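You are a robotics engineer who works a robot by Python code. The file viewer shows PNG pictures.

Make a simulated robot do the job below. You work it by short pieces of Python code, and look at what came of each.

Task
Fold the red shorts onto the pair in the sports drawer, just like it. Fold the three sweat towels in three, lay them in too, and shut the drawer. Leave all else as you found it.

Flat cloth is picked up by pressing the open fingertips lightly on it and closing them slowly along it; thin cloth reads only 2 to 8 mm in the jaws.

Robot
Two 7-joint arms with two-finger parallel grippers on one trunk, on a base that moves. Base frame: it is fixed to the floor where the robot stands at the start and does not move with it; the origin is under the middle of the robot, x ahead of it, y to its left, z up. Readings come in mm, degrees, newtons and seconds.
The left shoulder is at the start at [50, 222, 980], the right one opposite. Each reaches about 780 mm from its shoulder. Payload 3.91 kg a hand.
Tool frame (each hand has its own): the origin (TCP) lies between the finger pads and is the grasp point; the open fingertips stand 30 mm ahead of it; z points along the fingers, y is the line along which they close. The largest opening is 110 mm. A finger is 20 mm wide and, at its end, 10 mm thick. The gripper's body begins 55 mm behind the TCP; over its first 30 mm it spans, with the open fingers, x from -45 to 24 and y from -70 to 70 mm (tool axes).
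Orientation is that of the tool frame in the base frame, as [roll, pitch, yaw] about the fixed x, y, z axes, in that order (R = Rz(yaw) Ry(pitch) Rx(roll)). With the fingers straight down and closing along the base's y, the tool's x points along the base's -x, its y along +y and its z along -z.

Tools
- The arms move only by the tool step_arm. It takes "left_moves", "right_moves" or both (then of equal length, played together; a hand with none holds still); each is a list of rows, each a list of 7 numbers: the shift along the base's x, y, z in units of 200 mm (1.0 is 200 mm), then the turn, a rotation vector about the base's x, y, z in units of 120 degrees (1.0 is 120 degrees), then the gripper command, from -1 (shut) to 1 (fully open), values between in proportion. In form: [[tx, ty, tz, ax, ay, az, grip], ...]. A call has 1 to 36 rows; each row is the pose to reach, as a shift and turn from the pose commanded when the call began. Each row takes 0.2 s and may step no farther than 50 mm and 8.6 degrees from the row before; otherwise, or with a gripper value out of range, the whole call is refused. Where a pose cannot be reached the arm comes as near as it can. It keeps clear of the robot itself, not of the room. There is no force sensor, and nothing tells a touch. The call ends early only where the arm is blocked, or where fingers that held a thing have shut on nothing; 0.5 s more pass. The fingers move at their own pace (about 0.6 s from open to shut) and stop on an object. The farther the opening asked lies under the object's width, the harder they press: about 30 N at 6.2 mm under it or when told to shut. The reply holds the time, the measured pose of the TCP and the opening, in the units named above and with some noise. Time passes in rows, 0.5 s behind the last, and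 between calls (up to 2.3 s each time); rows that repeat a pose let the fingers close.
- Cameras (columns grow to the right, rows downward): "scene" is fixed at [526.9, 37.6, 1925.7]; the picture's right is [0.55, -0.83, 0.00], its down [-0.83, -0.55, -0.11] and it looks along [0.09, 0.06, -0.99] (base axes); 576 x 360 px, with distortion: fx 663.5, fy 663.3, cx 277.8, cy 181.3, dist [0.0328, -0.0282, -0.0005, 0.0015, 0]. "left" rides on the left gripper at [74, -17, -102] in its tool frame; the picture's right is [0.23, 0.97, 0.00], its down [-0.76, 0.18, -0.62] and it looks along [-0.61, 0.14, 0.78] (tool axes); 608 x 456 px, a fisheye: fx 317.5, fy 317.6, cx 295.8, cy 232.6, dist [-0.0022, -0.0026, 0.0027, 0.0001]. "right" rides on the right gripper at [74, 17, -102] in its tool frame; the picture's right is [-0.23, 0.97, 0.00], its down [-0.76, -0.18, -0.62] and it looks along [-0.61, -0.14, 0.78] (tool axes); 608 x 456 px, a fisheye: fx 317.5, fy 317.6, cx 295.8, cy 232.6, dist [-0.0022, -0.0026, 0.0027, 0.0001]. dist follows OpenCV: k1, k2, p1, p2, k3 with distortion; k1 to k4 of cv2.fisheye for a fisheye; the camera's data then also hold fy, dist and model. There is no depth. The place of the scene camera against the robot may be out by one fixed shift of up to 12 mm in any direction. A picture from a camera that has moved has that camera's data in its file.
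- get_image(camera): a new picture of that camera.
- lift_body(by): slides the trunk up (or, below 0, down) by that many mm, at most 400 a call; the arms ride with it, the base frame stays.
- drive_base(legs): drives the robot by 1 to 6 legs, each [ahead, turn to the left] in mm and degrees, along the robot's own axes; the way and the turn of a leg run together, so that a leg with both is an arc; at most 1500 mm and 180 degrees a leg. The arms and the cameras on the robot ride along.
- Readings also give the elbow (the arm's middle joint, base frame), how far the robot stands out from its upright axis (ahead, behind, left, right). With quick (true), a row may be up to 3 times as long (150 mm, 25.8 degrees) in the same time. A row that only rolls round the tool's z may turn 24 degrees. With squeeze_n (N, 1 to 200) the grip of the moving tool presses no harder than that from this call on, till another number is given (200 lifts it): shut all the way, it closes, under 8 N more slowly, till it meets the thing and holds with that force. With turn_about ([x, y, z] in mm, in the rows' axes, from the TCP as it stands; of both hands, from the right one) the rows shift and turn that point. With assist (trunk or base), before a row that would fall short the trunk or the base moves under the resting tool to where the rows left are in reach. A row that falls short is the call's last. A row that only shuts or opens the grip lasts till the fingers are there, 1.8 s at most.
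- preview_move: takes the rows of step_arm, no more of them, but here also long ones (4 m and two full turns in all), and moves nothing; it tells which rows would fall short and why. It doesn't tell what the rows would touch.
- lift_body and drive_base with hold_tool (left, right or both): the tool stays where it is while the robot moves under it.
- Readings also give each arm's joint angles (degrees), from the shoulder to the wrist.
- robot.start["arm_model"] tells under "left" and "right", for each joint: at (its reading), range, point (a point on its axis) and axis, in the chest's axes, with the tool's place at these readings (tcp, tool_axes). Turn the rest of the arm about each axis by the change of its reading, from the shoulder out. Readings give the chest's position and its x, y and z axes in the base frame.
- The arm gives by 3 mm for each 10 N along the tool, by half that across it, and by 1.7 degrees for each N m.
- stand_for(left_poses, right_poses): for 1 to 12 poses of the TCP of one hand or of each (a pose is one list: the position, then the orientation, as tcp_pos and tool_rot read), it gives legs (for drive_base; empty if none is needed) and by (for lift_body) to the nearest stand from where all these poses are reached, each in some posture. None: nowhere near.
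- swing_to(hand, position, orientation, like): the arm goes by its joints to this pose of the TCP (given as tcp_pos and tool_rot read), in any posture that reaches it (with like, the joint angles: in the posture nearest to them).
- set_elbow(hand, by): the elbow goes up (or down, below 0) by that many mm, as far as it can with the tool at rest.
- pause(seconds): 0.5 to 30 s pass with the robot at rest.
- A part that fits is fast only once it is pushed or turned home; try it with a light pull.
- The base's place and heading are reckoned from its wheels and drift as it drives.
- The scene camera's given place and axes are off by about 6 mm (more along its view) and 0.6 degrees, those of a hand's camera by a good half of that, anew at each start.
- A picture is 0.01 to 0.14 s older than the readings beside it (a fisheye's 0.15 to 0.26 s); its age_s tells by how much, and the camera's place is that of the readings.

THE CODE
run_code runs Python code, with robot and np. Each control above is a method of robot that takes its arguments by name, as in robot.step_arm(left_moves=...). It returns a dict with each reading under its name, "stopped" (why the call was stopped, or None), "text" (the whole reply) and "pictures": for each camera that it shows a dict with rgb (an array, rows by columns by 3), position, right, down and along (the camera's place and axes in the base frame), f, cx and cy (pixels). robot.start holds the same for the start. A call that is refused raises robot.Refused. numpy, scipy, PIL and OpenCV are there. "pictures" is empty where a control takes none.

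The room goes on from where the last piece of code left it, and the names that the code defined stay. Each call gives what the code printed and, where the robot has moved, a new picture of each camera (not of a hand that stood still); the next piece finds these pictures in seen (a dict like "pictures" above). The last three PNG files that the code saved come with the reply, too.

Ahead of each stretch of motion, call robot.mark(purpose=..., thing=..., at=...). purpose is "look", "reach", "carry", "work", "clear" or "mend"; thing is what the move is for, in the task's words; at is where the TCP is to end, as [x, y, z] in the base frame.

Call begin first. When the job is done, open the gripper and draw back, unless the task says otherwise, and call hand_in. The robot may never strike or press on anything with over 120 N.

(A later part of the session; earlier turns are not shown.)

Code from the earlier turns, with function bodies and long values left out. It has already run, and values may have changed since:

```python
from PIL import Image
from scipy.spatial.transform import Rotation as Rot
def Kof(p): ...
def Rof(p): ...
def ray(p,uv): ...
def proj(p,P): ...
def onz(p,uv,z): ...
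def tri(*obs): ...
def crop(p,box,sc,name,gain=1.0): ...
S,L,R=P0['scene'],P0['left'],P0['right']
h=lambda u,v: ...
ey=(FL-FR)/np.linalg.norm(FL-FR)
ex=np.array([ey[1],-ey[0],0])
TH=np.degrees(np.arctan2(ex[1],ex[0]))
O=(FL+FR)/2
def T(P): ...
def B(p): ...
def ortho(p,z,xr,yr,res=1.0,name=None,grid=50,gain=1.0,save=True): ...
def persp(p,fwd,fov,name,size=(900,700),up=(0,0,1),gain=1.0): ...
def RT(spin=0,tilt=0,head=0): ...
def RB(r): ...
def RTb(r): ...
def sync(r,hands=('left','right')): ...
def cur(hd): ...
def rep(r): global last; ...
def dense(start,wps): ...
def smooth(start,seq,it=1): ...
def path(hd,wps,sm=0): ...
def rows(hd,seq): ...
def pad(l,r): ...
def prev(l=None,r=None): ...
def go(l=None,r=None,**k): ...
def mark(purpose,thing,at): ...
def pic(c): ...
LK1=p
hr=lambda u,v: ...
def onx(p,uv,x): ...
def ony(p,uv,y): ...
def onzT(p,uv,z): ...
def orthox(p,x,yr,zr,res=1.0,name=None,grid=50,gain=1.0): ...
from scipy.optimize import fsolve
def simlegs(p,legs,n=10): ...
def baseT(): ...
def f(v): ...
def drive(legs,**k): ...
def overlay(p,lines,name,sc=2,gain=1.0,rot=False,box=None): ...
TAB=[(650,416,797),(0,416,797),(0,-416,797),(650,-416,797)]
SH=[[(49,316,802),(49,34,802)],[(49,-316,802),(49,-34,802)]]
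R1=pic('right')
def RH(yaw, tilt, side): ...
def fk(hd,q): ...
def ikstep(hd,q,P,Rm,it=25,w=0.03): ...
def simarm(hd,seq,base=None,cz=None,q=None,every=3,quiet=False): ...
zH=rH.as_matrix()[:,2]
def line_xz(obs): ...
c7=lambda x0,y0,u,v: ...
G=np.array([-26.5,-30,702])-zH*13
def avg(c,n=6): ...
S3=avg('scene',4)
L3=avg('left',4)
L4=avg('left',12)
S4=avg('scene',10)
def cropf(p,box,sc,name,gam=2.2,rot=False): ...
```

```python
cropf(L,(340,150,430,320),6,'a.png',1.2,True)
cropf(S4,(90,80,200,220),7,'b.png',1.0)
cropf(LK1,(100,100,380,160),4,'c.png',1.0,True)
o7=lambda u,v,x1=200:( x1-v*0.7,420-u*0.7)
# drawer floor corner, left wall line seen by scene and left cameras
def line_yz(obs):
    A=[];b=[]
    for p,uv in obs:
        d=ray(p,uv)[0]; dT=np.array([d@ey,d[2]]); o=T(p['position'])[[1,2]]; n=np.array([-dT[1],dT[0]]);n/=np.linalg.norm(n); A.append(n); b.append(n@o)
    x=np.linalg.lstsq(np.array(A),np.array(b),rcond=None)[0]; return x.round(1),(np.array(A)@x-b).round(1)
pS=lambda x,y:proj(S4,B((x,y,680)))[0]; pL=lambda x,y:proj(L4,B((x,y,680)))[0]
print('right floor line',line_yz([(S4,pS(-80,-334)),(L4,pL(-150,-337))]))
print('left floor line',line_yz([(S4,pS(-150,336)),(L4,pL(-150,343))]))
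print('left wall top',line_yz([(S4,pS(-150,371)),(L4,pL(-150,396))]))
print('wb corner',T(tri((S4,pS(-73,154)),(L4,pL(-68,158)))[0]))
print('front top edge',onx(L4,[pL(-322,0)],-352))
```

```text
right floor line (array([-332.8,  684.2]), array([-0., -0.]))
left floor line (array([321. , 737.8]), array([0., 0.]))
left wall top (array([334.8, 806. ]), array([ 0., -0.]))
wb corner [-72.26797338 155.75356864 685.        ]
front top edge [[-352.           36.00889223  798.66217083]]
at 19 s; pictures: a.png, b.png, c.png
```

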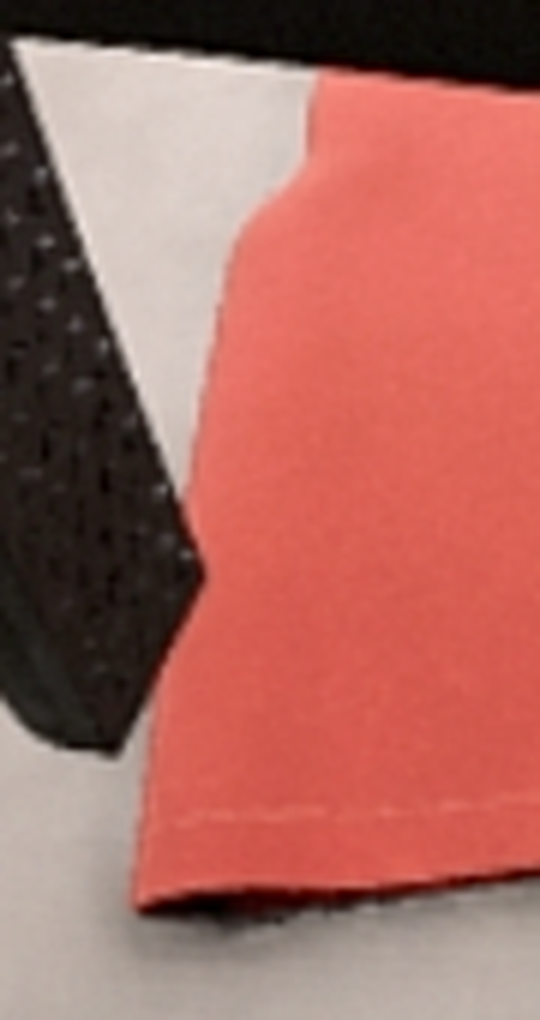

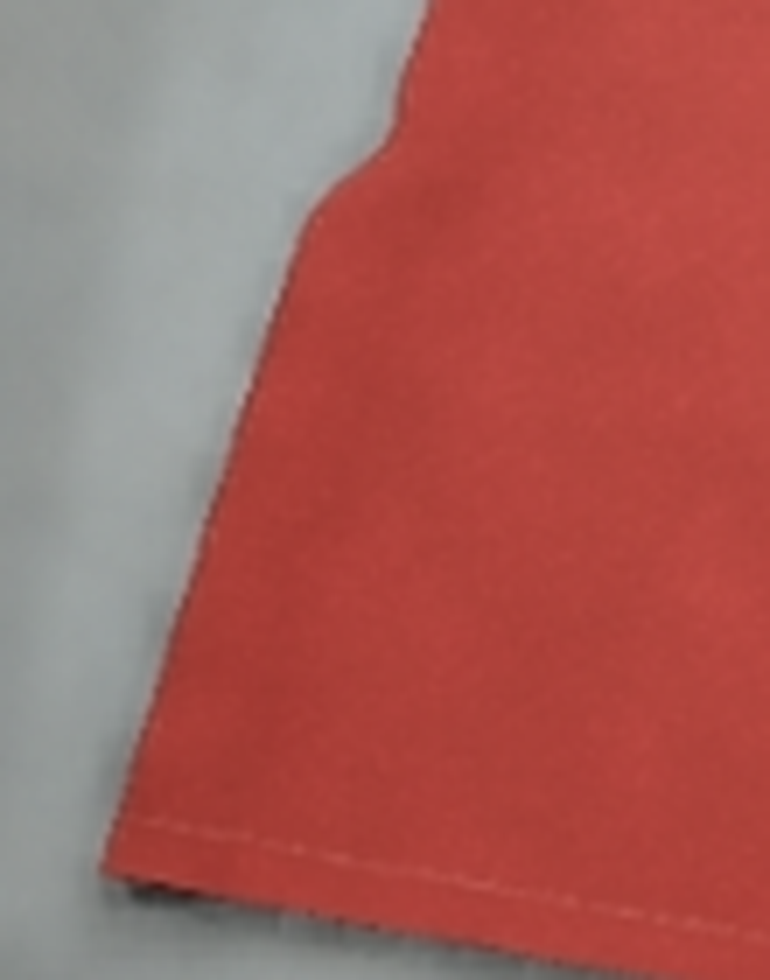

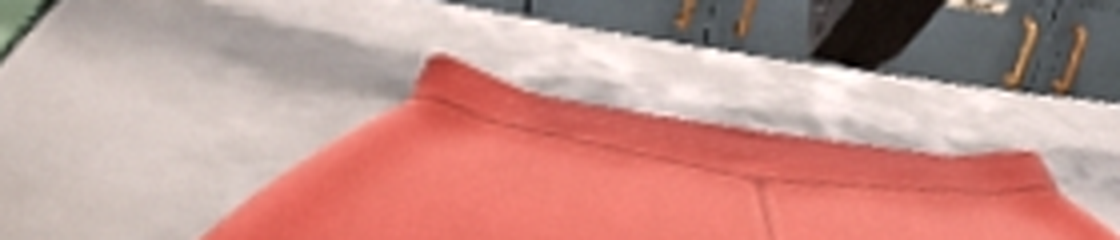

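```python
import re,io,contextlib
def pv(l=None,r=None):
    with contextlib.redirect_stdout(io.StringIO()): o=prev(l,r)
    return o['text']
bx=baseT()[0]
for z in (1100,950,820,720):
    st=cur('left')
    wp=[((bx+330,120,z),RT(0,0,0),0,4)]+[((bx+330-10*i,0,z),RT(0,45,200),0,1) if i else ((bx+330,0,z),RT(0,45,200),0,3) for i in range(0,29)]
    seq=dense(st,wp); t=pv(l=seq); m=re.search(r'row (\d+): ([^;]*)',t)
    print(z, (seq[int(m.group(1))-1][0][0]-bx, m.group(2)) if m else t)
```

```text
1100 (np.float64(230.0), "the arm would meet the robot's body")
950 (np.float64(120.0), "the arm would meet the robot's body")
820 (np.float64(300.0), 'the arm would meet the other arm')
720 (np.float64(260.0), 'the arm would meet the other arm')
at 19 s; pictures: scene
```

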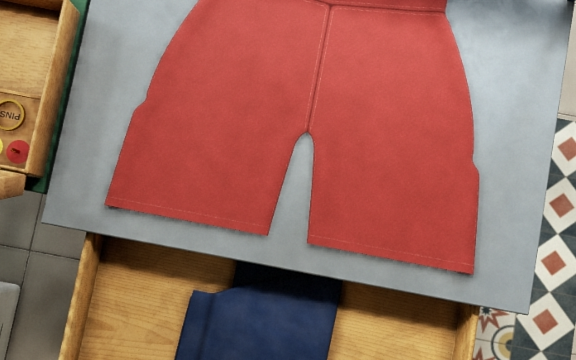

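```python
mark('work','sports drawer',G)
o=drive([[362,0]])
```

```text
t 31.9 stopped None
  left T [ -18.7  167.5 1080.3] cmd [ -18.7  167.5 1080.3] gap 110.2 q [136.7, 31.1, -103.8, 79.3, 127.2, -108.3, 49.1] elb [-206.  361. 1168.]
  right T [-50.5 -31.3 706.5] cmd [-50.5 -31.3 706.5] gap 11.5 q [94.1, -4.0, -139.9, 121.8, -159.9, 102.3, -121.6] elb [ -94. -186.  984.]
  base T [-443.    1.] 0.2 chest z 978.4 out [470.0, 290.0, 430.0, 290.0]
at 32 s; pictures: scene, right, left
```

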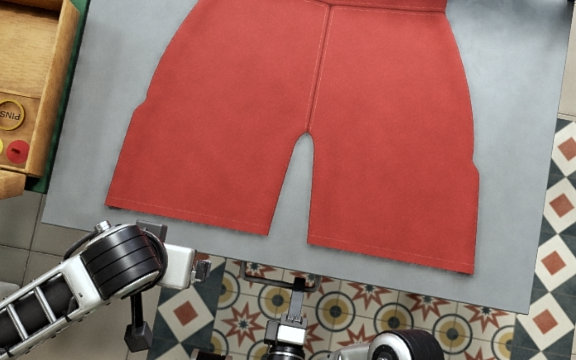

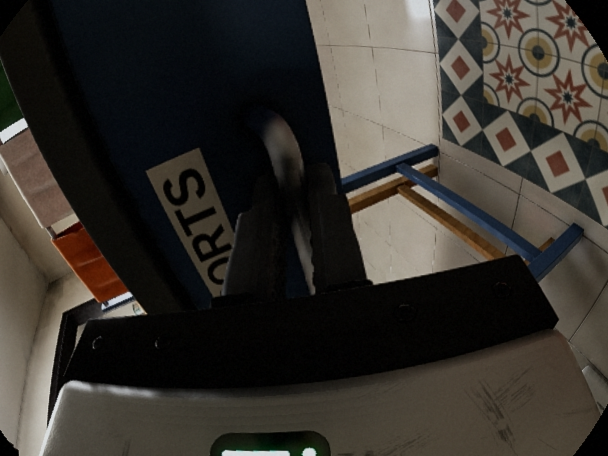

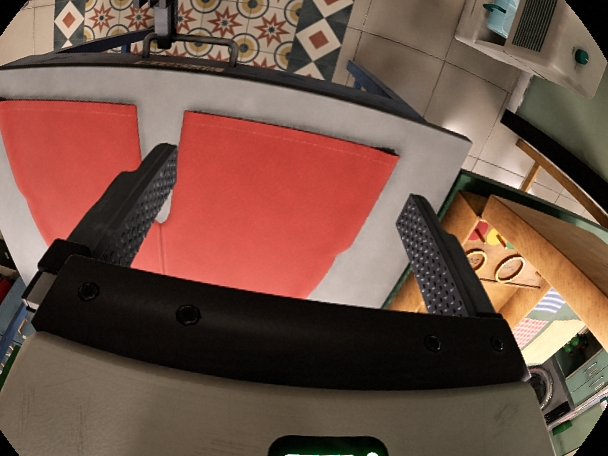

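```python
S5=avg('scene',3); cropf(S5,(120,280,480,360),3,'a.png',1.5)
print('leg R foot',T(tri((R,h(497,232)),(R1,h(468,250)))[0]), onzT(R1,[h(468,250)],0),onzT(R1,[h(870,180)],0))
def segd(a,b,c,d):
    s=np.linspace(0,1,12)[:,None]; P=a+(b-a)*s; Q=c+(d-c)*s
    return np.linalg.norm(P[:,None]-Q[None],axis=2).min()
def armpts(hd,q,base,cz):
    p,Rc,pts,_=fk(hd,q); Rz=Rot.from_euler('z',base[2],degrees=True); c=np.array([base[0],base[1],cz])
    cam=p+Rc@np.array([85,0,-105]); return Rz.apply(np.array([pts[1],pts[3],pts[5],p,cam]))+c
def clear(ql,qr,base,cz):
    a=armpts('left',ql,base,cz); b=armpts('right',qr,base,cz); segs=[(0,1),(1,2),(2,3),(2,4)]
    return min(segd(a[i],a[j],b[k],b[m]) for i,j in segs for k,m in segs)
QL0=[134.7,45.9,-108.9,103.5,122.5,-97.3,54.5]; QR0=[126.8,22.7,-103.9,79.7,-57.1,97.6,-125.0]
def solve(hd,p,r,base,cz,q=None):
    q=(QL0 if hd=='left' else QR0) if q is None else q
    Rz=Rot.from_euler('z',base[2],degrees=True); c=np.array([base[0],base[1],cz])
    p0,R0,_,_=fk(hd,q); st=(Rz.apply(p0)+c,Rz*Rot.from_matrix(R0),0)
    q,w,E=simarm(hd,dense(st,[(p,r,0,6)]),base,cz,q,quiet=True)
    q,ep,er,_=ikstep(hd,q,Rz.inv().apply(np.array(p)-c),(Rz.inv()*r).as_matrix(),40)
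    return q,round(ep+3*er),E[-1].round(0)
for base,cz in(((-220,-80,35),980),((-220,-80,35),1040),((-240,-60,35),1000),((-240,-60,28),1000)):
    ql,e1,E1=solve('left',(88,290,830),RT(0,20,0),base,cz); qr,e2,E2=solve('right',(445,195,828),RT(20,45,20),base,cz)
    print(base,cz,'start',ql.round(),e1,E1,qr.round(),e2,E2,round(clear(ql,qr,base,cz)))
    for hdg in(0,-10):
        b2=(base[0],base[1],hdg)
        rl=Rot.from_euler('x',-15,degrees=True)*RT(0,15,0)
        ql2,e1,E1=solve('left',(88,-275,845),rl,b2,cz,ql); qr2,e2,E2=solve('right',(445,-180,845),RT(-10,45,-10),b2,cz,qr)
        print('   end',hdg,ql2.round(),e1,E1,qr2.round(),e2,E2,round(clear(ql2,qr2,b2,cz)))
```

```text
leg R foot [  15.46054542 -369.60619095   36.8       ] [[  26.30473041 -380.7888618     0.        ]] [[ 31.29090648 368.64901909   0.        ]]
(-220, -80, 35) 980 start [100.  45. -96. 110.  86. -71.  32.] 0 [-236.  417. 1024.] [  97.   16. -109.   58. -117.   57. -109.] 0 [ 221. -117. 1015.] 271
   end 0 [102. -14. -90.  95.  82. -77. 113.] 0 [ 109.   52. 1035.] [  99.   16. -106.   69. -121.   63. -105.] 0 [ 118. -366. 1021.] 103
   end -10 [102.  -4. -91. 102.  81. -80. 120.] 0 [ 146.   40. 1037.] [  97.   -1. -104.   52. -117.   59. -114.] 0 [  86. -333. 1010.] 90
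(-220, -80, 35) 1040 start [ 92.  44. -99. 110.  78. -66.  34.] 0 [-231.  419. 1056.] [  91.   15. -111.   55. -122.   53. -105.] 0 [ 220. -110. 1043.] 271
   end 0 [ 88. -14. -92.  95.  68. -80. 113.] 0 [ 114.   51. 1026.] [  93.   15. -108.   68. -127.   59. -100.] 0 [ 122. -362. 1050.] 116
   end -10 [ 88.  -4. -92. 103.  67. -83. 120.] 0 [ 151.   38. 1027.] [  90.   -2. -106.   50. -122.   55. -110.] 0 [  88. -329. 1037.] 98
(-240, -60, 35) 1000 start [ 98.  39. -98. 108.  83. -69.  36.] 0 [-228.  430. 1038.] [  95.   19. -109.   57. -119.   54. -111.] 0 [ 208. -110. 1022.] 271
   end 0 [ 96. -17. -91.  87.  78. -78. 108.] 0 [  88.   57. 1030.] [  96.   16. -106.   64. -121.   59. -108.] 0 [ 100. -346. 1026.] 94
   end -10 [ 97.  -6. -91.  95.  77. -80. 116.] 0 [ 126.   47. 1032.] [  93.   -3. -104.   44. -116.   54. -120.] 0 [  68. -307. 1012.] 70
(-240, -60, 28) 1000 start [ 98.  50. -98. 115.  82. -70.  39.] 0 [-219.  445. 1036.] [  92.    5. -108.   42. -114.   51. -120.] 0 [ 173.  -96. 1009.] 271
   end 0 [ 96. -17. -91.  87.  78. -78. 108.] 0 [  88.   57. 1029.] [  96.   16. -106.   64. -121.   59. -108.] 0 [ 100. -346. 1027.] 94
   end -10 [ 96.  -6. -91.  95.  76. -80. 116.] 0 [ 126.   47. 1031.] [  93.   -3. -104.   44. -116.   54. -120.] 0 [  68. -306. 1012.] 70
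at 32 s; pictures: a.png
```

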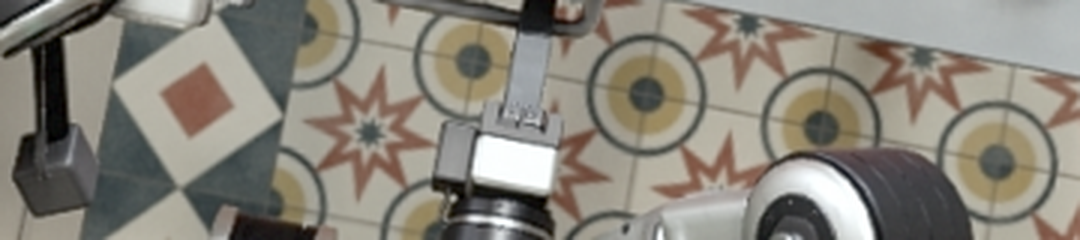

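```python
def relray(p,uv,base):
    Rz=Rot.from_euler('z',base[2],degrees=True); d=ray(p,uv)[0]; d=np.array([d@ex,d@ey,d[2]]); o=T(p['position'])-[base[0],base[1],0]
    return Rz.inv().apply(o),Rz.inv().apply(d)
for z in(100,200,300,400):
    out=[]
    for p,uv,b in((S,(160,338),(-477,182,-23.2)),(S5,(211,349),baseT())):
        o_,d_=relray(p,uv,b); out.append((o_+d_*(z-o_[2])/d_[2]).round())
    print(out)
res=[]
for cz in(1000,1080,1130):
  for bxy in((-220,-80),(-240,-70)):
    ql0,e1,_=solve('left',(88,290,830),RT(0,20,0),(*bxy,35),cz); qr0,e2,_=solve('right',(445,195,828),RT(20,45,20),(*bxy,35),cz)
    for hdg in(0,8,15):
      b2=(*bxy,hdg)
      qr2,e4,E2=solve('right',(445,-180,845),RT(10,45,10),b2,cz,qr0)
      for side,fw in((15,15),(15,30),(30,15),(30,30)):
        rl=Rot.from_euler('x',-side,degrees=True)*RT(0,fw,0)
        ql2,e3,E1=solve('left',(88,-275,845),rl,b2,cz,ql0)
        res.append((round(clear(ql2,qr2,b2,cz)),cz,bxy,hdg,side,fw,e1,e2,e3,e4,ql2[1].round(),E2))
for r_ in sorted([r for r in res if max(r[6:10])<2],key=lambda r:-r[0])[:25]: print(r_)
```

```text
[array([160., 178., 100.]), array([180., 140., 100.])]
[array([180., 170., 200.]), array([196., 133., 200.])]
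[array([200., 163., 300.]), array([211., 126., 300.])]
[array([220., 155., 400.]), array([227., 119., 400.])]
(199, 1130, (-220, -80), 8, 30, 15, 0, 0, 0, 0, np.float64(-11.0), array([ 136., -401., 1093.]))
(194, 1130, (-220, -80), 0, 30, 30, 0, 0, 0, 0, np.float64(-7.0), array([ 114., -382., 1089.]))
(193, 1130, (-220, -80), 0, 30, 15, 0, 0, 0, 0, np.float64(-4.0), array([ 114., -382., 1089.]))
(193, 1130, (-220, -80), 15, 30, 15, 0, 0, 0, 0, np.float64(-17.0), array([ 152., -413., 1096.]))
(192, 1130, (-220, -80), 8, 30, 30, 0, 0, 0, 0, np.float64(-13.0), array([ 136., -401., 1093.]))
(192, 1130, (-240, -70), 8, 30, 15, 0, 0, 0, 0, np.float64(-13.0), array([ 118., -385., 1091.]))
(189, 1130, (-240, -70), 15, 30, 15, 0, 0, 0, 0, np.float64(-20.0), array([ 134., -398., 1094.]))
(186, 1130, (-240, -70), 8, 30, 30, 0, 0, 0, 0, np.float64(-15.0), array([ 118., -385., 1091.]))
(185, 1130, (-220, -80), 15, 30, 30, 0, 0, 0, 0, np.float64(-18.0), array([ 152., -413., 1096.]))
(183, 1080, (-220, -80), 0, 30, 15, 0, 0, 0, 0, np.float64(-5.0), array([ 114., -394., 1066.]))
(183, 1130, (-240, -70), 0, 30, 30, 0, 0, 0, 0, np.float64(-8.0), array([  96., -363., 1085.]))
(182, 1130, (-240, -70), 15, 30, 30, 0, 0, 0, 0, np.float64(-20.0), array([ 134., -398., 1094.]))
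(179, 1080, (-220, -80), 8, 30, 15, 0, 0, 0, 0, np.float64(-12.0), array([ 134., -411., 1069.]))
(178, 1130, (-240, -70), 0, 30, 15, 0, 0, 0, 0, np.float64(-6.0), array([  96., -363., 1085.]))
(177, 1080, (-220, -80), 0, 30, 30, 0, 0, 0, 0, np.float64(-9.0), array([ 114., -394., 1066.]))
(175, 1080, (-240, -70), 8, 30, 15, 0, 0, 0, 0, np.float64(-14.0), array([ 116., -396., 1067.]))
(174, 1080, (-240, -70), 0, 30, 15, 0, 0, 0, 0, np.float64(-6.0), array([  96., -375., 1062.]))
(170, 1080, (-220, -80), 8, 30, 30, 0, 0, 0, 0, np.float64(-15.0), array([ 134., -411., 1069.]))
(169, 1080, (-220, -80), 15, 30, 15, 0, 0, 0, 0, np.float64(-19.0), array([ 148., -423., 1070.]))
(169, 1080, (-240, -70), 0, 30, 30, 0, 0, 0, 0, np.float64(-10.0), array([  96., -375., 1062.]))
(167, 1080, (-240, -70), 15, 30, 15, 0, 0, 0, 0, np.float64(-21.0), array([ 131., -409., 1068.]))
(166, 1080, (-240, -70), 8, 30, 30, 0, 0, 0, 0, np.float64(-16.0), array([ 116., -396., 1067.]))
(158, 1080, (-220, -80), 15, 30, 30, 0, 0, 0, 0, np.float64(-20.0), array([ 148., -423., 1070.]))
(156, 1080, (-240, -70), 15, 30, 30, 0, 0, 0, 0, np.float64(-22.0), array([ 131., -409., 1068.]))
(154, 1130, (-220, -80), 8, 15, 15, 0, 0, 0, 0, np.float64(-20.0), array([ 136., -401., 1093.]))
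at 32 s; pictures: none, as the robot has not moved
```

```python
p0=cur('right')[0]
r=path('right',[(p0+[17,0,0],None,0,2),(p0+[12,0,0],None,0,1),(p0+[12,0,0],None,34,1),(p0+[12,0,0]-zH*38,None,50,1),((-90,-80,810),RT(60,55,0),62,None)])
print(pv(r=r))
b0=baseT(); tgt=(-220,-80,35)
def scurve(b0,tgt,a=60,c=50,g=(-30,130)):
    def mk(v): return [[a,v[0]],[v[1],0],[c,tgt[2]-(b0[2]+v[0])]]
    v=fsolve(lambda v:simlegs(b0,mk(v))[-1][:2]-np.array(tgt[:2]),g); return np.round(mk(v),1).tolist()
print(scurve(b0,tgt))
mark('clear','sports drawer',(-90,-80,810))
o=go(r=r)
```

```text
right hand would fall short: row 10 (row 10: joint 4 at its end (1 is at the shoulder); short by 12.0 mm and 3.0 degrees; the last pose is in reach with the trunk moved by 50.0 mm; with assist the robot looks for a place from which the rows are in reach)
[[60.0, -30.1], [136.3, 0.0], [50.0, 64.8]]
t 35.3 stopped None
  left T [ -18.3  167.3 1080. ] cmd [ -18.7  167.5 1080.3] gap 110.2 q [136.8, 31.0, -103.7, 79.1, 127.2, -108.4, 49.1] elb [-206.  361. 1167.]
  right T [-86.9 -73.6 799.5] cmd [-90. -80. 810.] gap 62.6 q [109.4, 13.4, -124.4, 143.9, -143.5, 97.9, -104.8] elb [-110. -273. 1064.]
  base T [-443.    1.] 0.2 chest z 977.5 out [470.0, 290.0, 430.0, 350.0]
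at 35 s; pictures: scene, right
```

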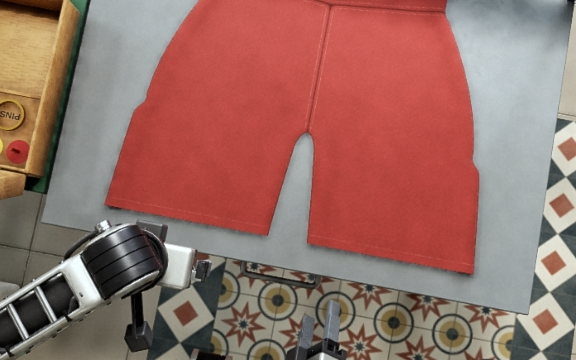

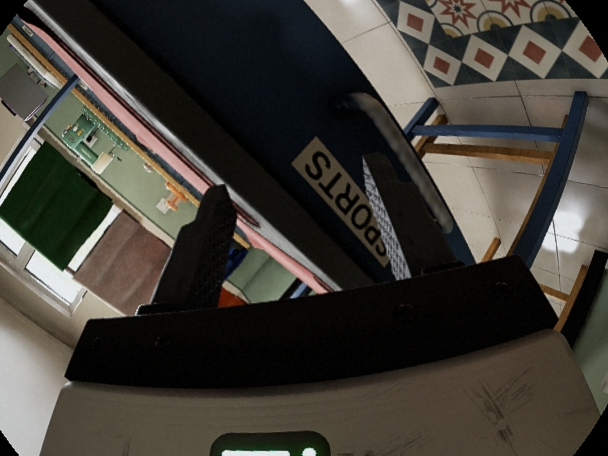

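```python
def lift(by,**k):
    o=robot.lift_body(by=float(by),**k); sync(o); rep(o); return o
mark('reach','red shorts',(445,195,830))
o=lift(140,hold_tool='left')
legs=scurve(baseT(),(-225,-80,35)); print(legs)
o=drive(legs)
```

```text
t 37.9 stopped None
  left T [ -18.4  167.2 1079.5] cmd [ -18.4  167.2 1079.5] gap 110.2 q [126.9, 39.0, -109.7, 100.4, 118.2, -90.0, 56.2] elb [-193.  397. 1260.]
  right T [-87.4 -73.6 938.4] cmd [-87.4 -73.6 938.4] gap 62.6 q [108.5, 13.4, -124.5, 143.7, -144.2, 98.5, -104.9] elb [-109. -272. 1202.]
  base T [-443.    1.] 0.2 chest z 1119.4 out [470.0, 290.0, 460.0, 350.0]
[[60.0, -30.8], [131.9, 0.0], [50.0, 65.6]]
t 48.8 stopped stopped in leg 3: the robot was blocked; the commanded pose is now the measured one
  left T [  34.   291.8 1080.1] cmd [  34.   291.8 1080.1] gap 110.2 q [126.8, 39.1, -109.5, 100.3, 118.2, -90.2, 56.2] elb [-238.  390. 1259.]
  right T [107.8  52.2 939. ] cmd [107.8  52.2 939. ] gap 62.6 q [108.6, 13.3, -124.5, 143.7, -144.1, 98.6, -104.8] elb [ 197. -126. 1202.]
  base T [-230.  -76.] 33.2 chest z 1119.2 out [470.0, 290.0, 460.0, 350.0]
at 49 s; pictures: scene, right, left
```

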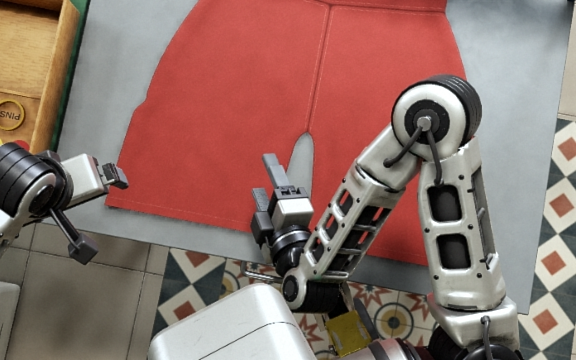

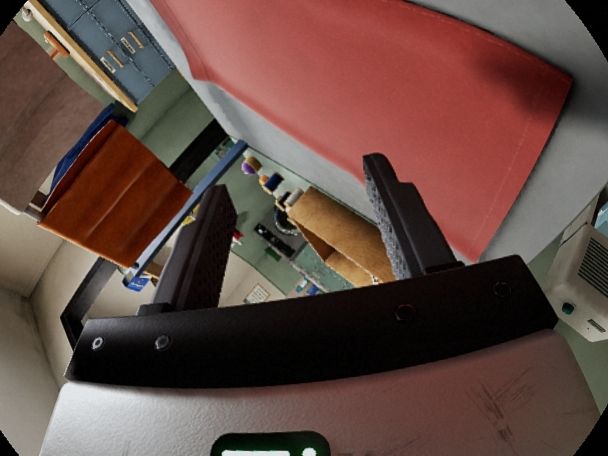

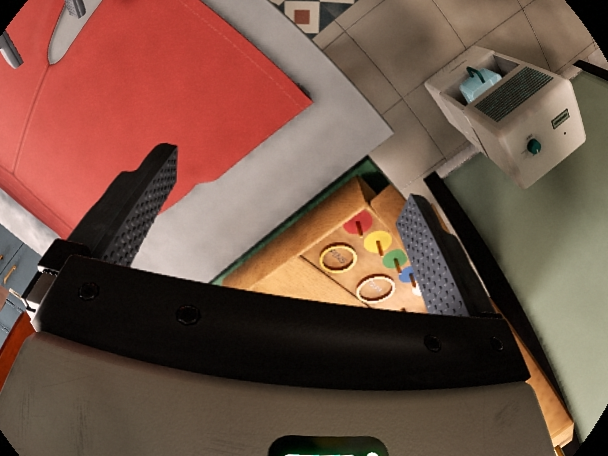

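```python
print(o['text'])
S6=avg('scene',3); L6=avg('left',3); R6=avg('right',3)
cropf(S6,(130,230,460,360),4,'a.png',1.5)
d=np.abs(S6['rgb'].astype(int)-S5['rgb']).max(2); Image.fromarray(np.clip(d*4,0,255).astype(np.uint8)).resize((1152,720)).save('b.png')
overlay(L6,[TAB]+SH+[[(22,455,1173),(27,440,883)]],'c.png',gain=1.2)
```

```text
t: 48.8
left_tcp_pos: [427.3, 298.9, 1080.1]
left_tool_rot: [-180.0, 0.1, -124.2]
left_finger_gap: 110.2
left_joint angles: [126.8, 39.1, -109.5, 100.3, 118.2, -90.2, 56.2]
left_elbow: [139.0, 283.0, 1259.0]
right_tcp_pos: [588.8, 107.2, 939.0]
right_tool_rot: [-126.9, 21.8, -50.2]
right_finger_gap: 62.6
right_joint angles: [108.6, 13.3, -124.5, 143.7, -144.1, 98.6, -104.8]
right_elbow: [741.0, -22.0, 1202.0]
trunk travel left (down, up): [-361.0, 121.0]
robot x, y, heading: [327.7, -142.4, 56.2]
stands out: [470.0, 290.0, 460.0, 350.0]
chest position: [328.4, -143.9, 1119.2]
chest axes: [[0.5576, 0.8301, 0.0], [-0.8301, 0.5576, 0.0], [0.0, 0.0, 1.0]]
stopped in leg 3: the robot was blocked; the commanded pose is now the measured one
at 49 s; pictures: a.png, b.png, c.png
```

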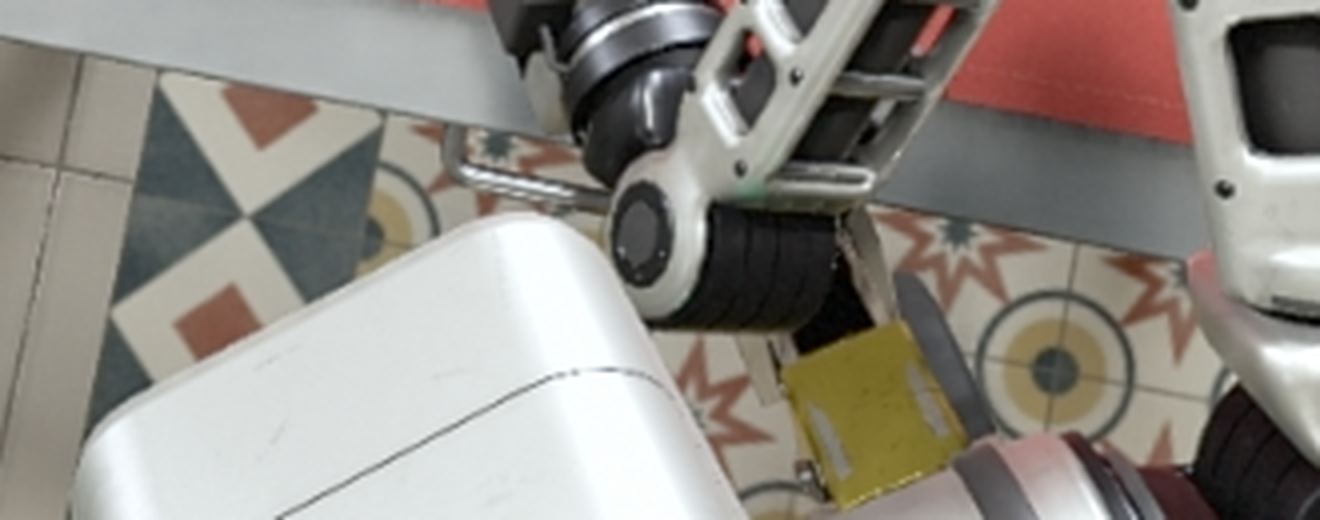

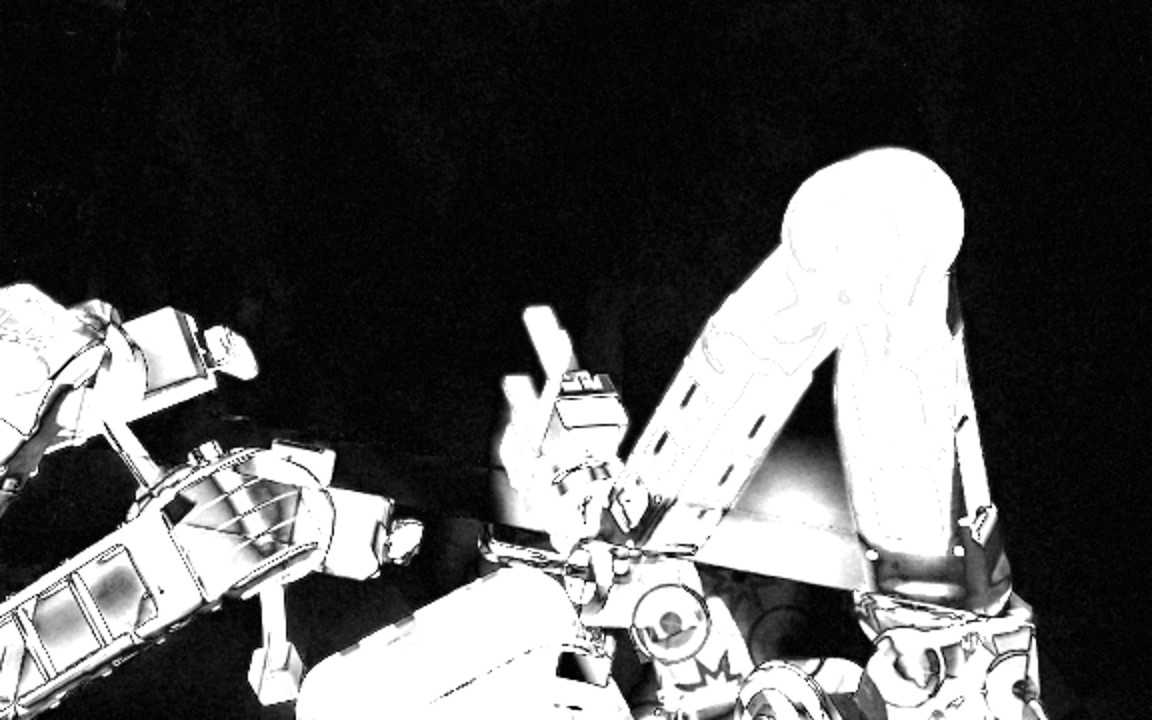

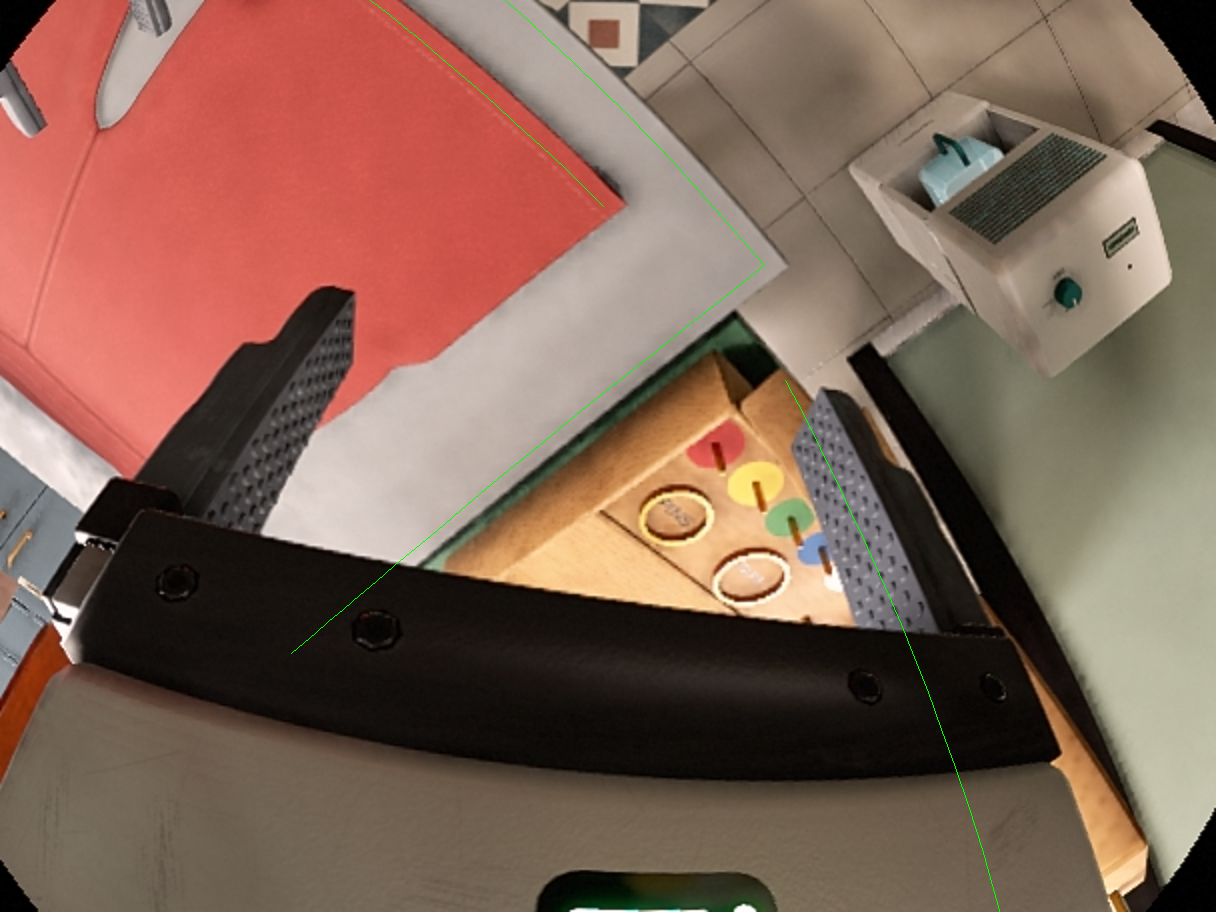

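```python
def RF(p,base=None):
    base=baseT() if base is None else base
    return Rot.from_euler('z',base[2],degrees=True).apply(p)+[base[0],base[1],0]
def RFr(r,base=None):
    base=baseT() if base is None else base
    return Rot.from_euler('z',base[2],degrees=True)*r
for hd,sg in(('right',-1),('left',1)):
  for z in (880,790,700):
    for y in (0,70,140):
        st=cur(hd); rr=RFr(RT(0,35,180))
        wp=[(RF((380,sg*200,900)),RFr(RT(0,0,0)),0,3),(RF((300,sg*y,z)),rr,0,3)]+[(RF((300-10*i,sg*y,z)),rr,0,1) for i in range(1,29)]
        seq=dense(st,wp); t=pv(**{hd[0]:seq}); m=re.search(r'row (\d+): ([^;]*)',t)
        print(hd,z,y,(int(m.group(1)),300-10*(int(m.group(1))-6), m.group(2)) if m else t)
```

```text
right 880 0 (24, 120, "the arm would meet the robot's body")
right 880 70 (24, 120, "the arm would meet the robot's body")
right 880 140 (24, 120, 'joint 4 at its end (1 is at the shoulder)')
right 790 0 (24, 120, "the arm would meet the robot's body")
right 790 70 (24, 120, "the arm would meet the robot's body")
right 790 140 (24, 120, "the arm would meet the robot's body")
right 700 0 (19, 170, "the arm would meet the robot's body")
right 700 70 (19, 170, "the arm would meet the robot's body")
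right 700 140 (19, 170, "the arm would meet the robot's body")
left 880 0 (16, 200, 'the arm would meet the other arm')
left 880 70 (24, 120, "the arm would meet the robot's body")
left 880 140 (24, 120, 'joint 4 at its end (1 is at the shoulder)')
left 790 0 (16, 200, 'the arm would meet the other arm')
left 790 70 (24, 120, "the arm would meet the robot's body")
left 790 140 (24, 120, "the arm would meet the robot's body")
left 700 0 (19, 170, "the arm would meet the robot's body")
left 700 70 (19, 170, "the arm would meet the robot's body")
left 700 140 (19, 170, "the arm would meet the robot's body")
at 49 s; pictures: scene
```

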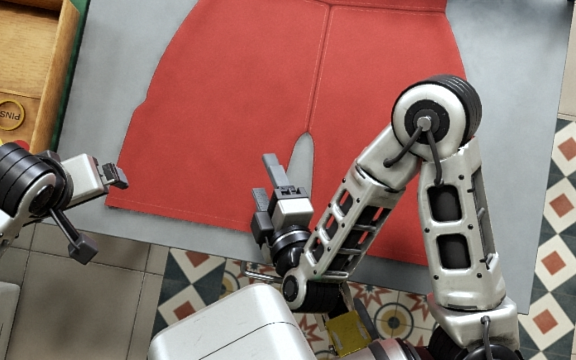

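```python
ST={'position':T(S['position']),**{k:np.array([S[k]@ex,S[k]@ey,S[k][2]]) for k in('right','down','along')}}
def fixS(p):
    p=dict(p); p['position']=B(ST['position'])
    for k in('right','down','along'): v=ST[k]; p[k]=v[0]*ex+v[1]*ey+np.array([0,0,v[2]])
    return p
def pic(c):
    p=robot.get_image(camera=c)['pictures'][c]
    return fixS(p) if c=='scene' else p
print(S6['position'])
for k,(uv,z) in {'cornerFL':((786,266),800),'front':((548,2),800),'left':((420,562),800),'hemLO':((625,205),805),'crotch':((100,128),808),'waistM':((28,345),808),'notch':((436,358),806)}.items(): print(k,onzT(L6,[h(*uv)],z)[0].round(1))
overlay(R6,[TAB]+SH,'a.png',gain=1.3)
ortho(L6,803,(-50,600),(-100,500),0.7,'b.png')
ortho(R6,803,(-50,600),(-100,500),0.7,'c.png',gain=1.3)
```

```text
[ 526.8   37.5 1925.7]
cornerFL [-11.5 424.8 800. ]
front [-15.5 204.4 800. ]
left [385.  428.9 800. ]
hemLO [ 38.7 324.  805. ]
crotch [226.6   8.5 808. ]
waistM [452.7  10.2 808. ]
notch [202.4 311.1 806. ]
at 49 s; pictures: a.png, b.png, c.png
```

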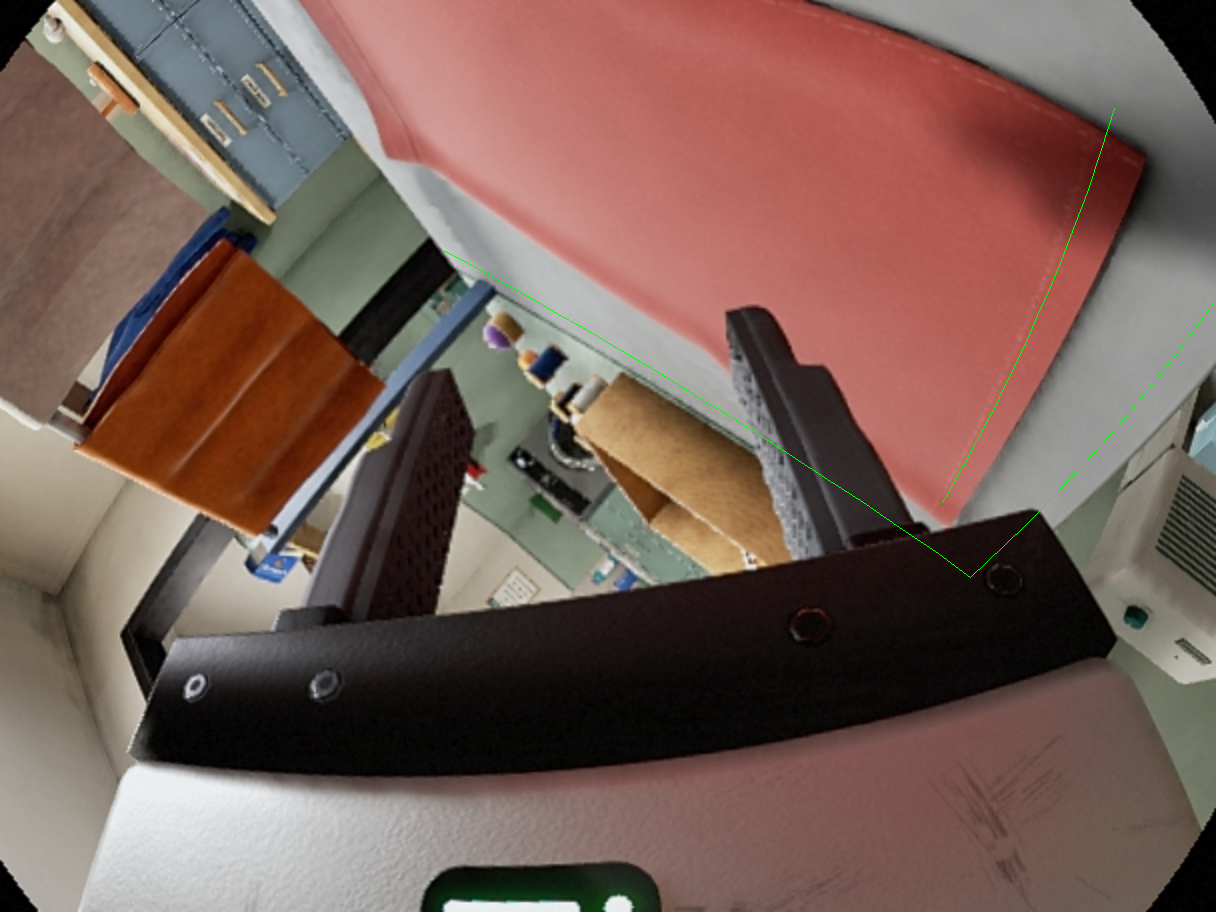

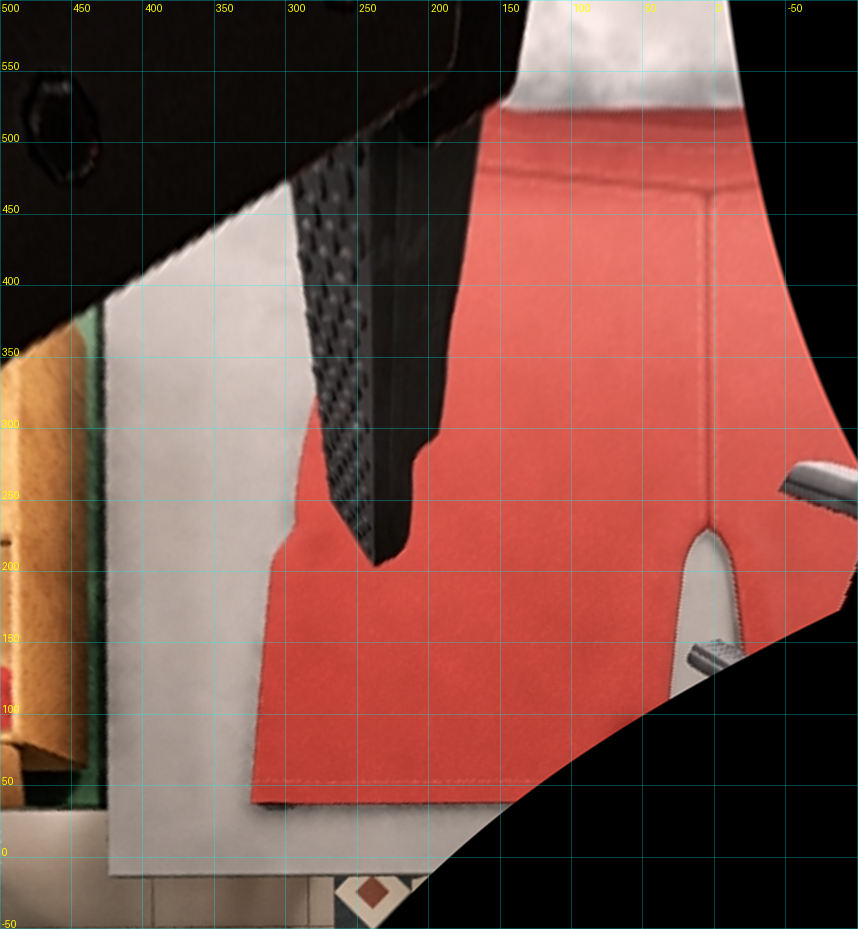

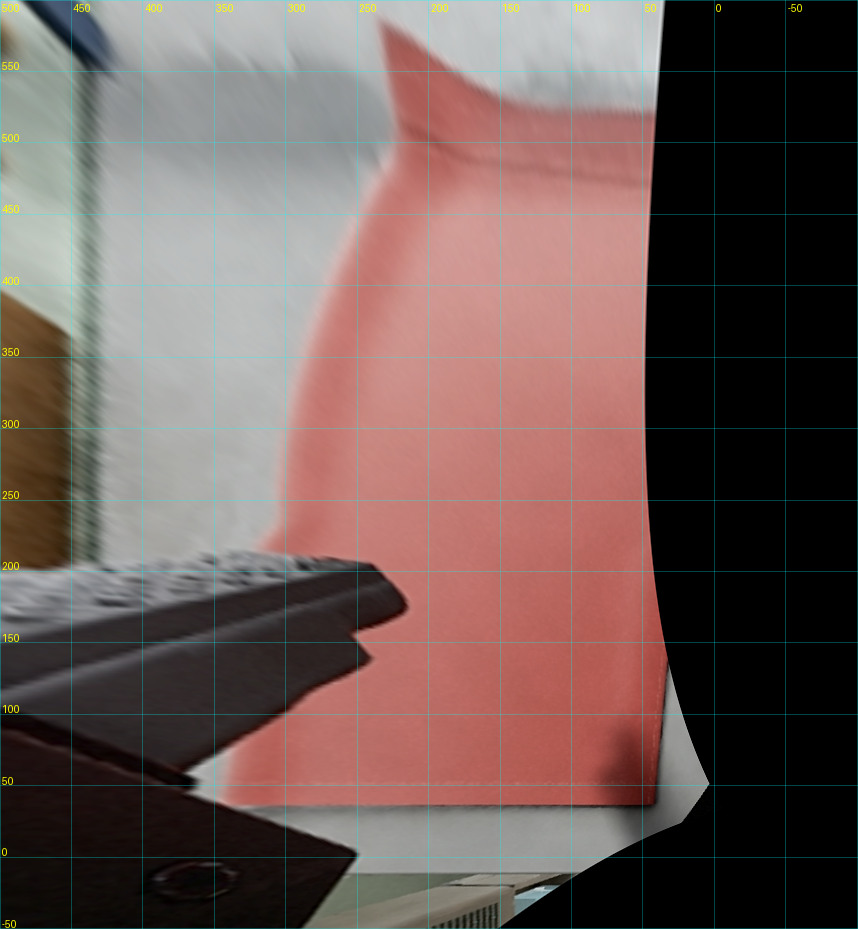

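```python
def reframe(dx,dy,dth=0):
    "the table's origin is found at (dx,dy) of the present frame, turned by dth"
    global O,ex,ey,TH
    O=O+dx*ex+dy*ey; TH=TH+dth; a=np.radians(TH); ex=np.array([np.cos(a),np.sin(a),0]); ey=np.array([-np.sin(a),np.cos(a),0])
reframe(-13,6)
ZT=800
rN=RT(0,20,0); rF=RT(15,45,15)
GN=np.array([84,298,831.6]); GF=np.array([444,197,828.3])
r=path('right',[(GF+[-60,-25,70],rF,70,None),(GF+[0,0,28],rF,70,2)],1)
l=path('left',[(GN+[0,0,28],rN,60,len(r))])
print(baseT(),len(r)); t=pv(l+dense(l[-1],[(GN,None,None,1)]),r+dense(r[-1],[(GF,None,None,1)])); print(t)
print(simarm('left',l,every=3)[1]); print(simarm('right',r,every=3)[1])
```

```text
(np.float64(-217.0320764079235), np.float64(-81.61120352224914), np.float64(33.21644045096062)) 12
every row is in reach
0 [  50.  287. 1062.] [ 123.   40. -107.  103.  114.  -89.   56.] err 0 0 elb [-223.  393. 1244.]
3 [  59.  290. 1007.] [ 112.   44. -103.  108.  101.  -83.   52.] err 0 0 elb [-224.  409. 1201.]
6 [ 69. 293. 951.] [ 102.   46. -100.  111.   89.  -76.   46.] err 0 0 elb [-227.  419. 1160.]
9 [ 78. 296. 896.] [ 91.  48. -99. 112.  77. -68.  39.] err 0 0 elb [-232.  423. 1119.]
11 [ 84. 298. 860.] [ 83.  49. -97. 111.  70. -63.  34.] err 0 0 elb [-236.  422. 1091.]
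2.1548665099696674e-13
0 [147.  59. 935.] [ 109.   16. -126.  139. -144.   94. -101.] err 0 0 elb [ 216. -143. 1204.]
3 [226.  97. 923.] [ 105.   22. -123.  122. -143.   84.  -95.] err 0 0 elb [ 229. -169. 1182.]
6 [305. 134. 911.] [  98.   22. -116.  101. -139.   75.  -91.] err 0 0 elb [ 234. -168. 1149.]
9 [385. 172. 894.] [  91.   17. -110.   73. -132.   65.  -90.] err 0 0 elb [ 226. -137. 1117.]
11 [444. 197. 856.] [  83.    6. -109.   43. -127.   52. -102.] err 0 0 elb [ 200.  -88. 1077.]
5.454158143963022e-13
at 49 s; pictures: scene
```

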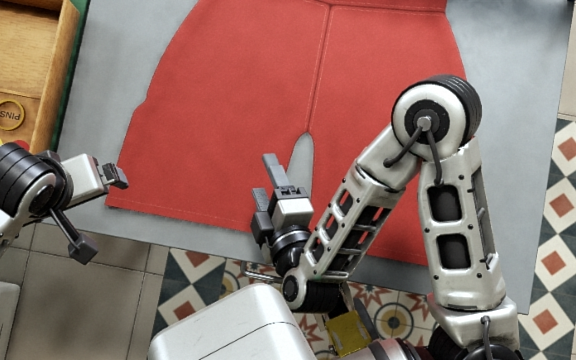

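```python
def emu(seq,b,dz=0):
    "poses as they would stand to the robot at base b, expressed for the present base"
    b0=baseT(); Rz=Rot.from_euler('z',b0[2]-b[2],degrees=True)
    return [(Rz.apply(np.array(p,float)-[b[0],b[1],0])+[b0[0],b0[1],-dz],Rz*r,g) for p,r,g in seq]
RX=lambda a:Rot.from_euler('x',a,degrees=True)
b0=baseT()
for hdg,side in((5,20),(5,12),(0,12),(0,5),(-4,0)):
    l1=[(GN+[0,0,28],rN,60),(GN,rN,60),(GN+[0,-12,0],rN,0),((84,200,920),rN,0),((84,110,1010),rN,0),((84,10,1055),rN,0)]
    r1=[(GF+[-60,-25,70],rF,70),(GF,rF,70),(GF+[0,-12,0],rF,0),((447,130,885),rF,0),((450,70,935),rF,0),((450,0,965),RT(8,45,8),0)]
    l2=[];r2=[]
    for a in np.linspace(b0[2],hdg,4)[1:]:
        l2+=emu([l1[-1]],(b0[0],b0[1],a)); r2+=emu([r1[-1]],(b0[0],b0[1],a))
    rNe=RX(-side)*RT(0,20,0)
    l3=dense(l1[-1],[((84,-120,1000),RX(-side/2)*rN,0,3),((84,-268+30*np.sin(np.radians(side)),848),rNe,0,5),((84,-270,930),rNe,40,2)])
    r3=dense(r1[-1],[((450,-80,930),RT(0,45,0),0,3),((450,-168,848),RT(-10,45,-10),0,5),((440,-180,930),None,40,2)])
    bb=(b0[0],b0[1],hdg)
    print(hdg,side,pv(l1+l2+emu(l3,bb),r1+r2+emu(r3,bb)))
```

```text
5 20 every row is in reach
5 12 every row is in reach
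0 12 every row is in reach
0 5 every row is in reach
-4 0 left hand would fall short: row 18, 19 (row 18: the arm would meet the other arm; short by 22.0 mm and 0.0 degrees; no clear posture reaches the last pose from here; with assist the robot looks for a place from which the rows are in reach)
at 49 s; pictures: scene
```

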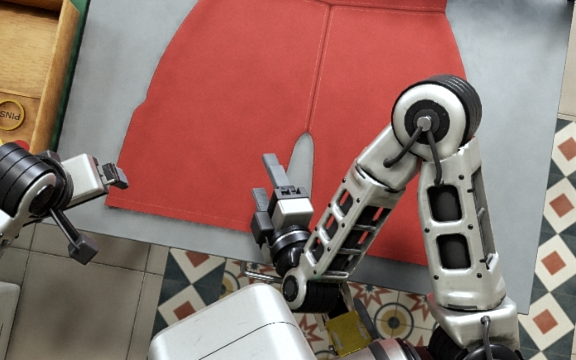

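```python
mark('reach','red shorts',GF)
o=go(l,r)
Lg=pic('left');Rg=pic('right')
def tips(hd,gap=None):
    p,r_,g=cur(hd); g=g if gap is None else gap; M=r_.as_matrix(); out=[]
    for s in(1,-1):
        out.append([p+M@np.array([a,s*g/2,30]) for a in(-10,10)])
    return out
def drop(ln,z): return [np.r_[q[:2],z] for q in ln]
overlay(Lg,tips('left')+[drop(t,800) for t in tips('left')]+[TAB],'a.png',gain=1.3)
overlay(Rg,tips('right')+[drop(t,800) for t in tips('right')]+[TAB],'b.png',gain=1.3)
```

```text
t 52.0 stopped None
  left T [ 83.4 297.7 859.3] cmd [ 84.  298.  859.6] gap 60.1 q [100.8, 44.8, -119.8, 110.7, 76.3, -50.0, 37.9] elb [-219.  416. 1152.]
  right T [444.7 196.6 856.3] cmd [444.  197.  856.3] gap 68.8 q [82.2, 5.4, -106.7, 41.5, -128.0, 52.6, -103.4] elb [ 198.  -89. 1074.]
  base T [-217.  -82.] 33.2 chest z 1120.1 out [750.0, 290.0, 490.0, 300.0]
at 52 s; pictures: scene, right, left, a.png, b.png
```

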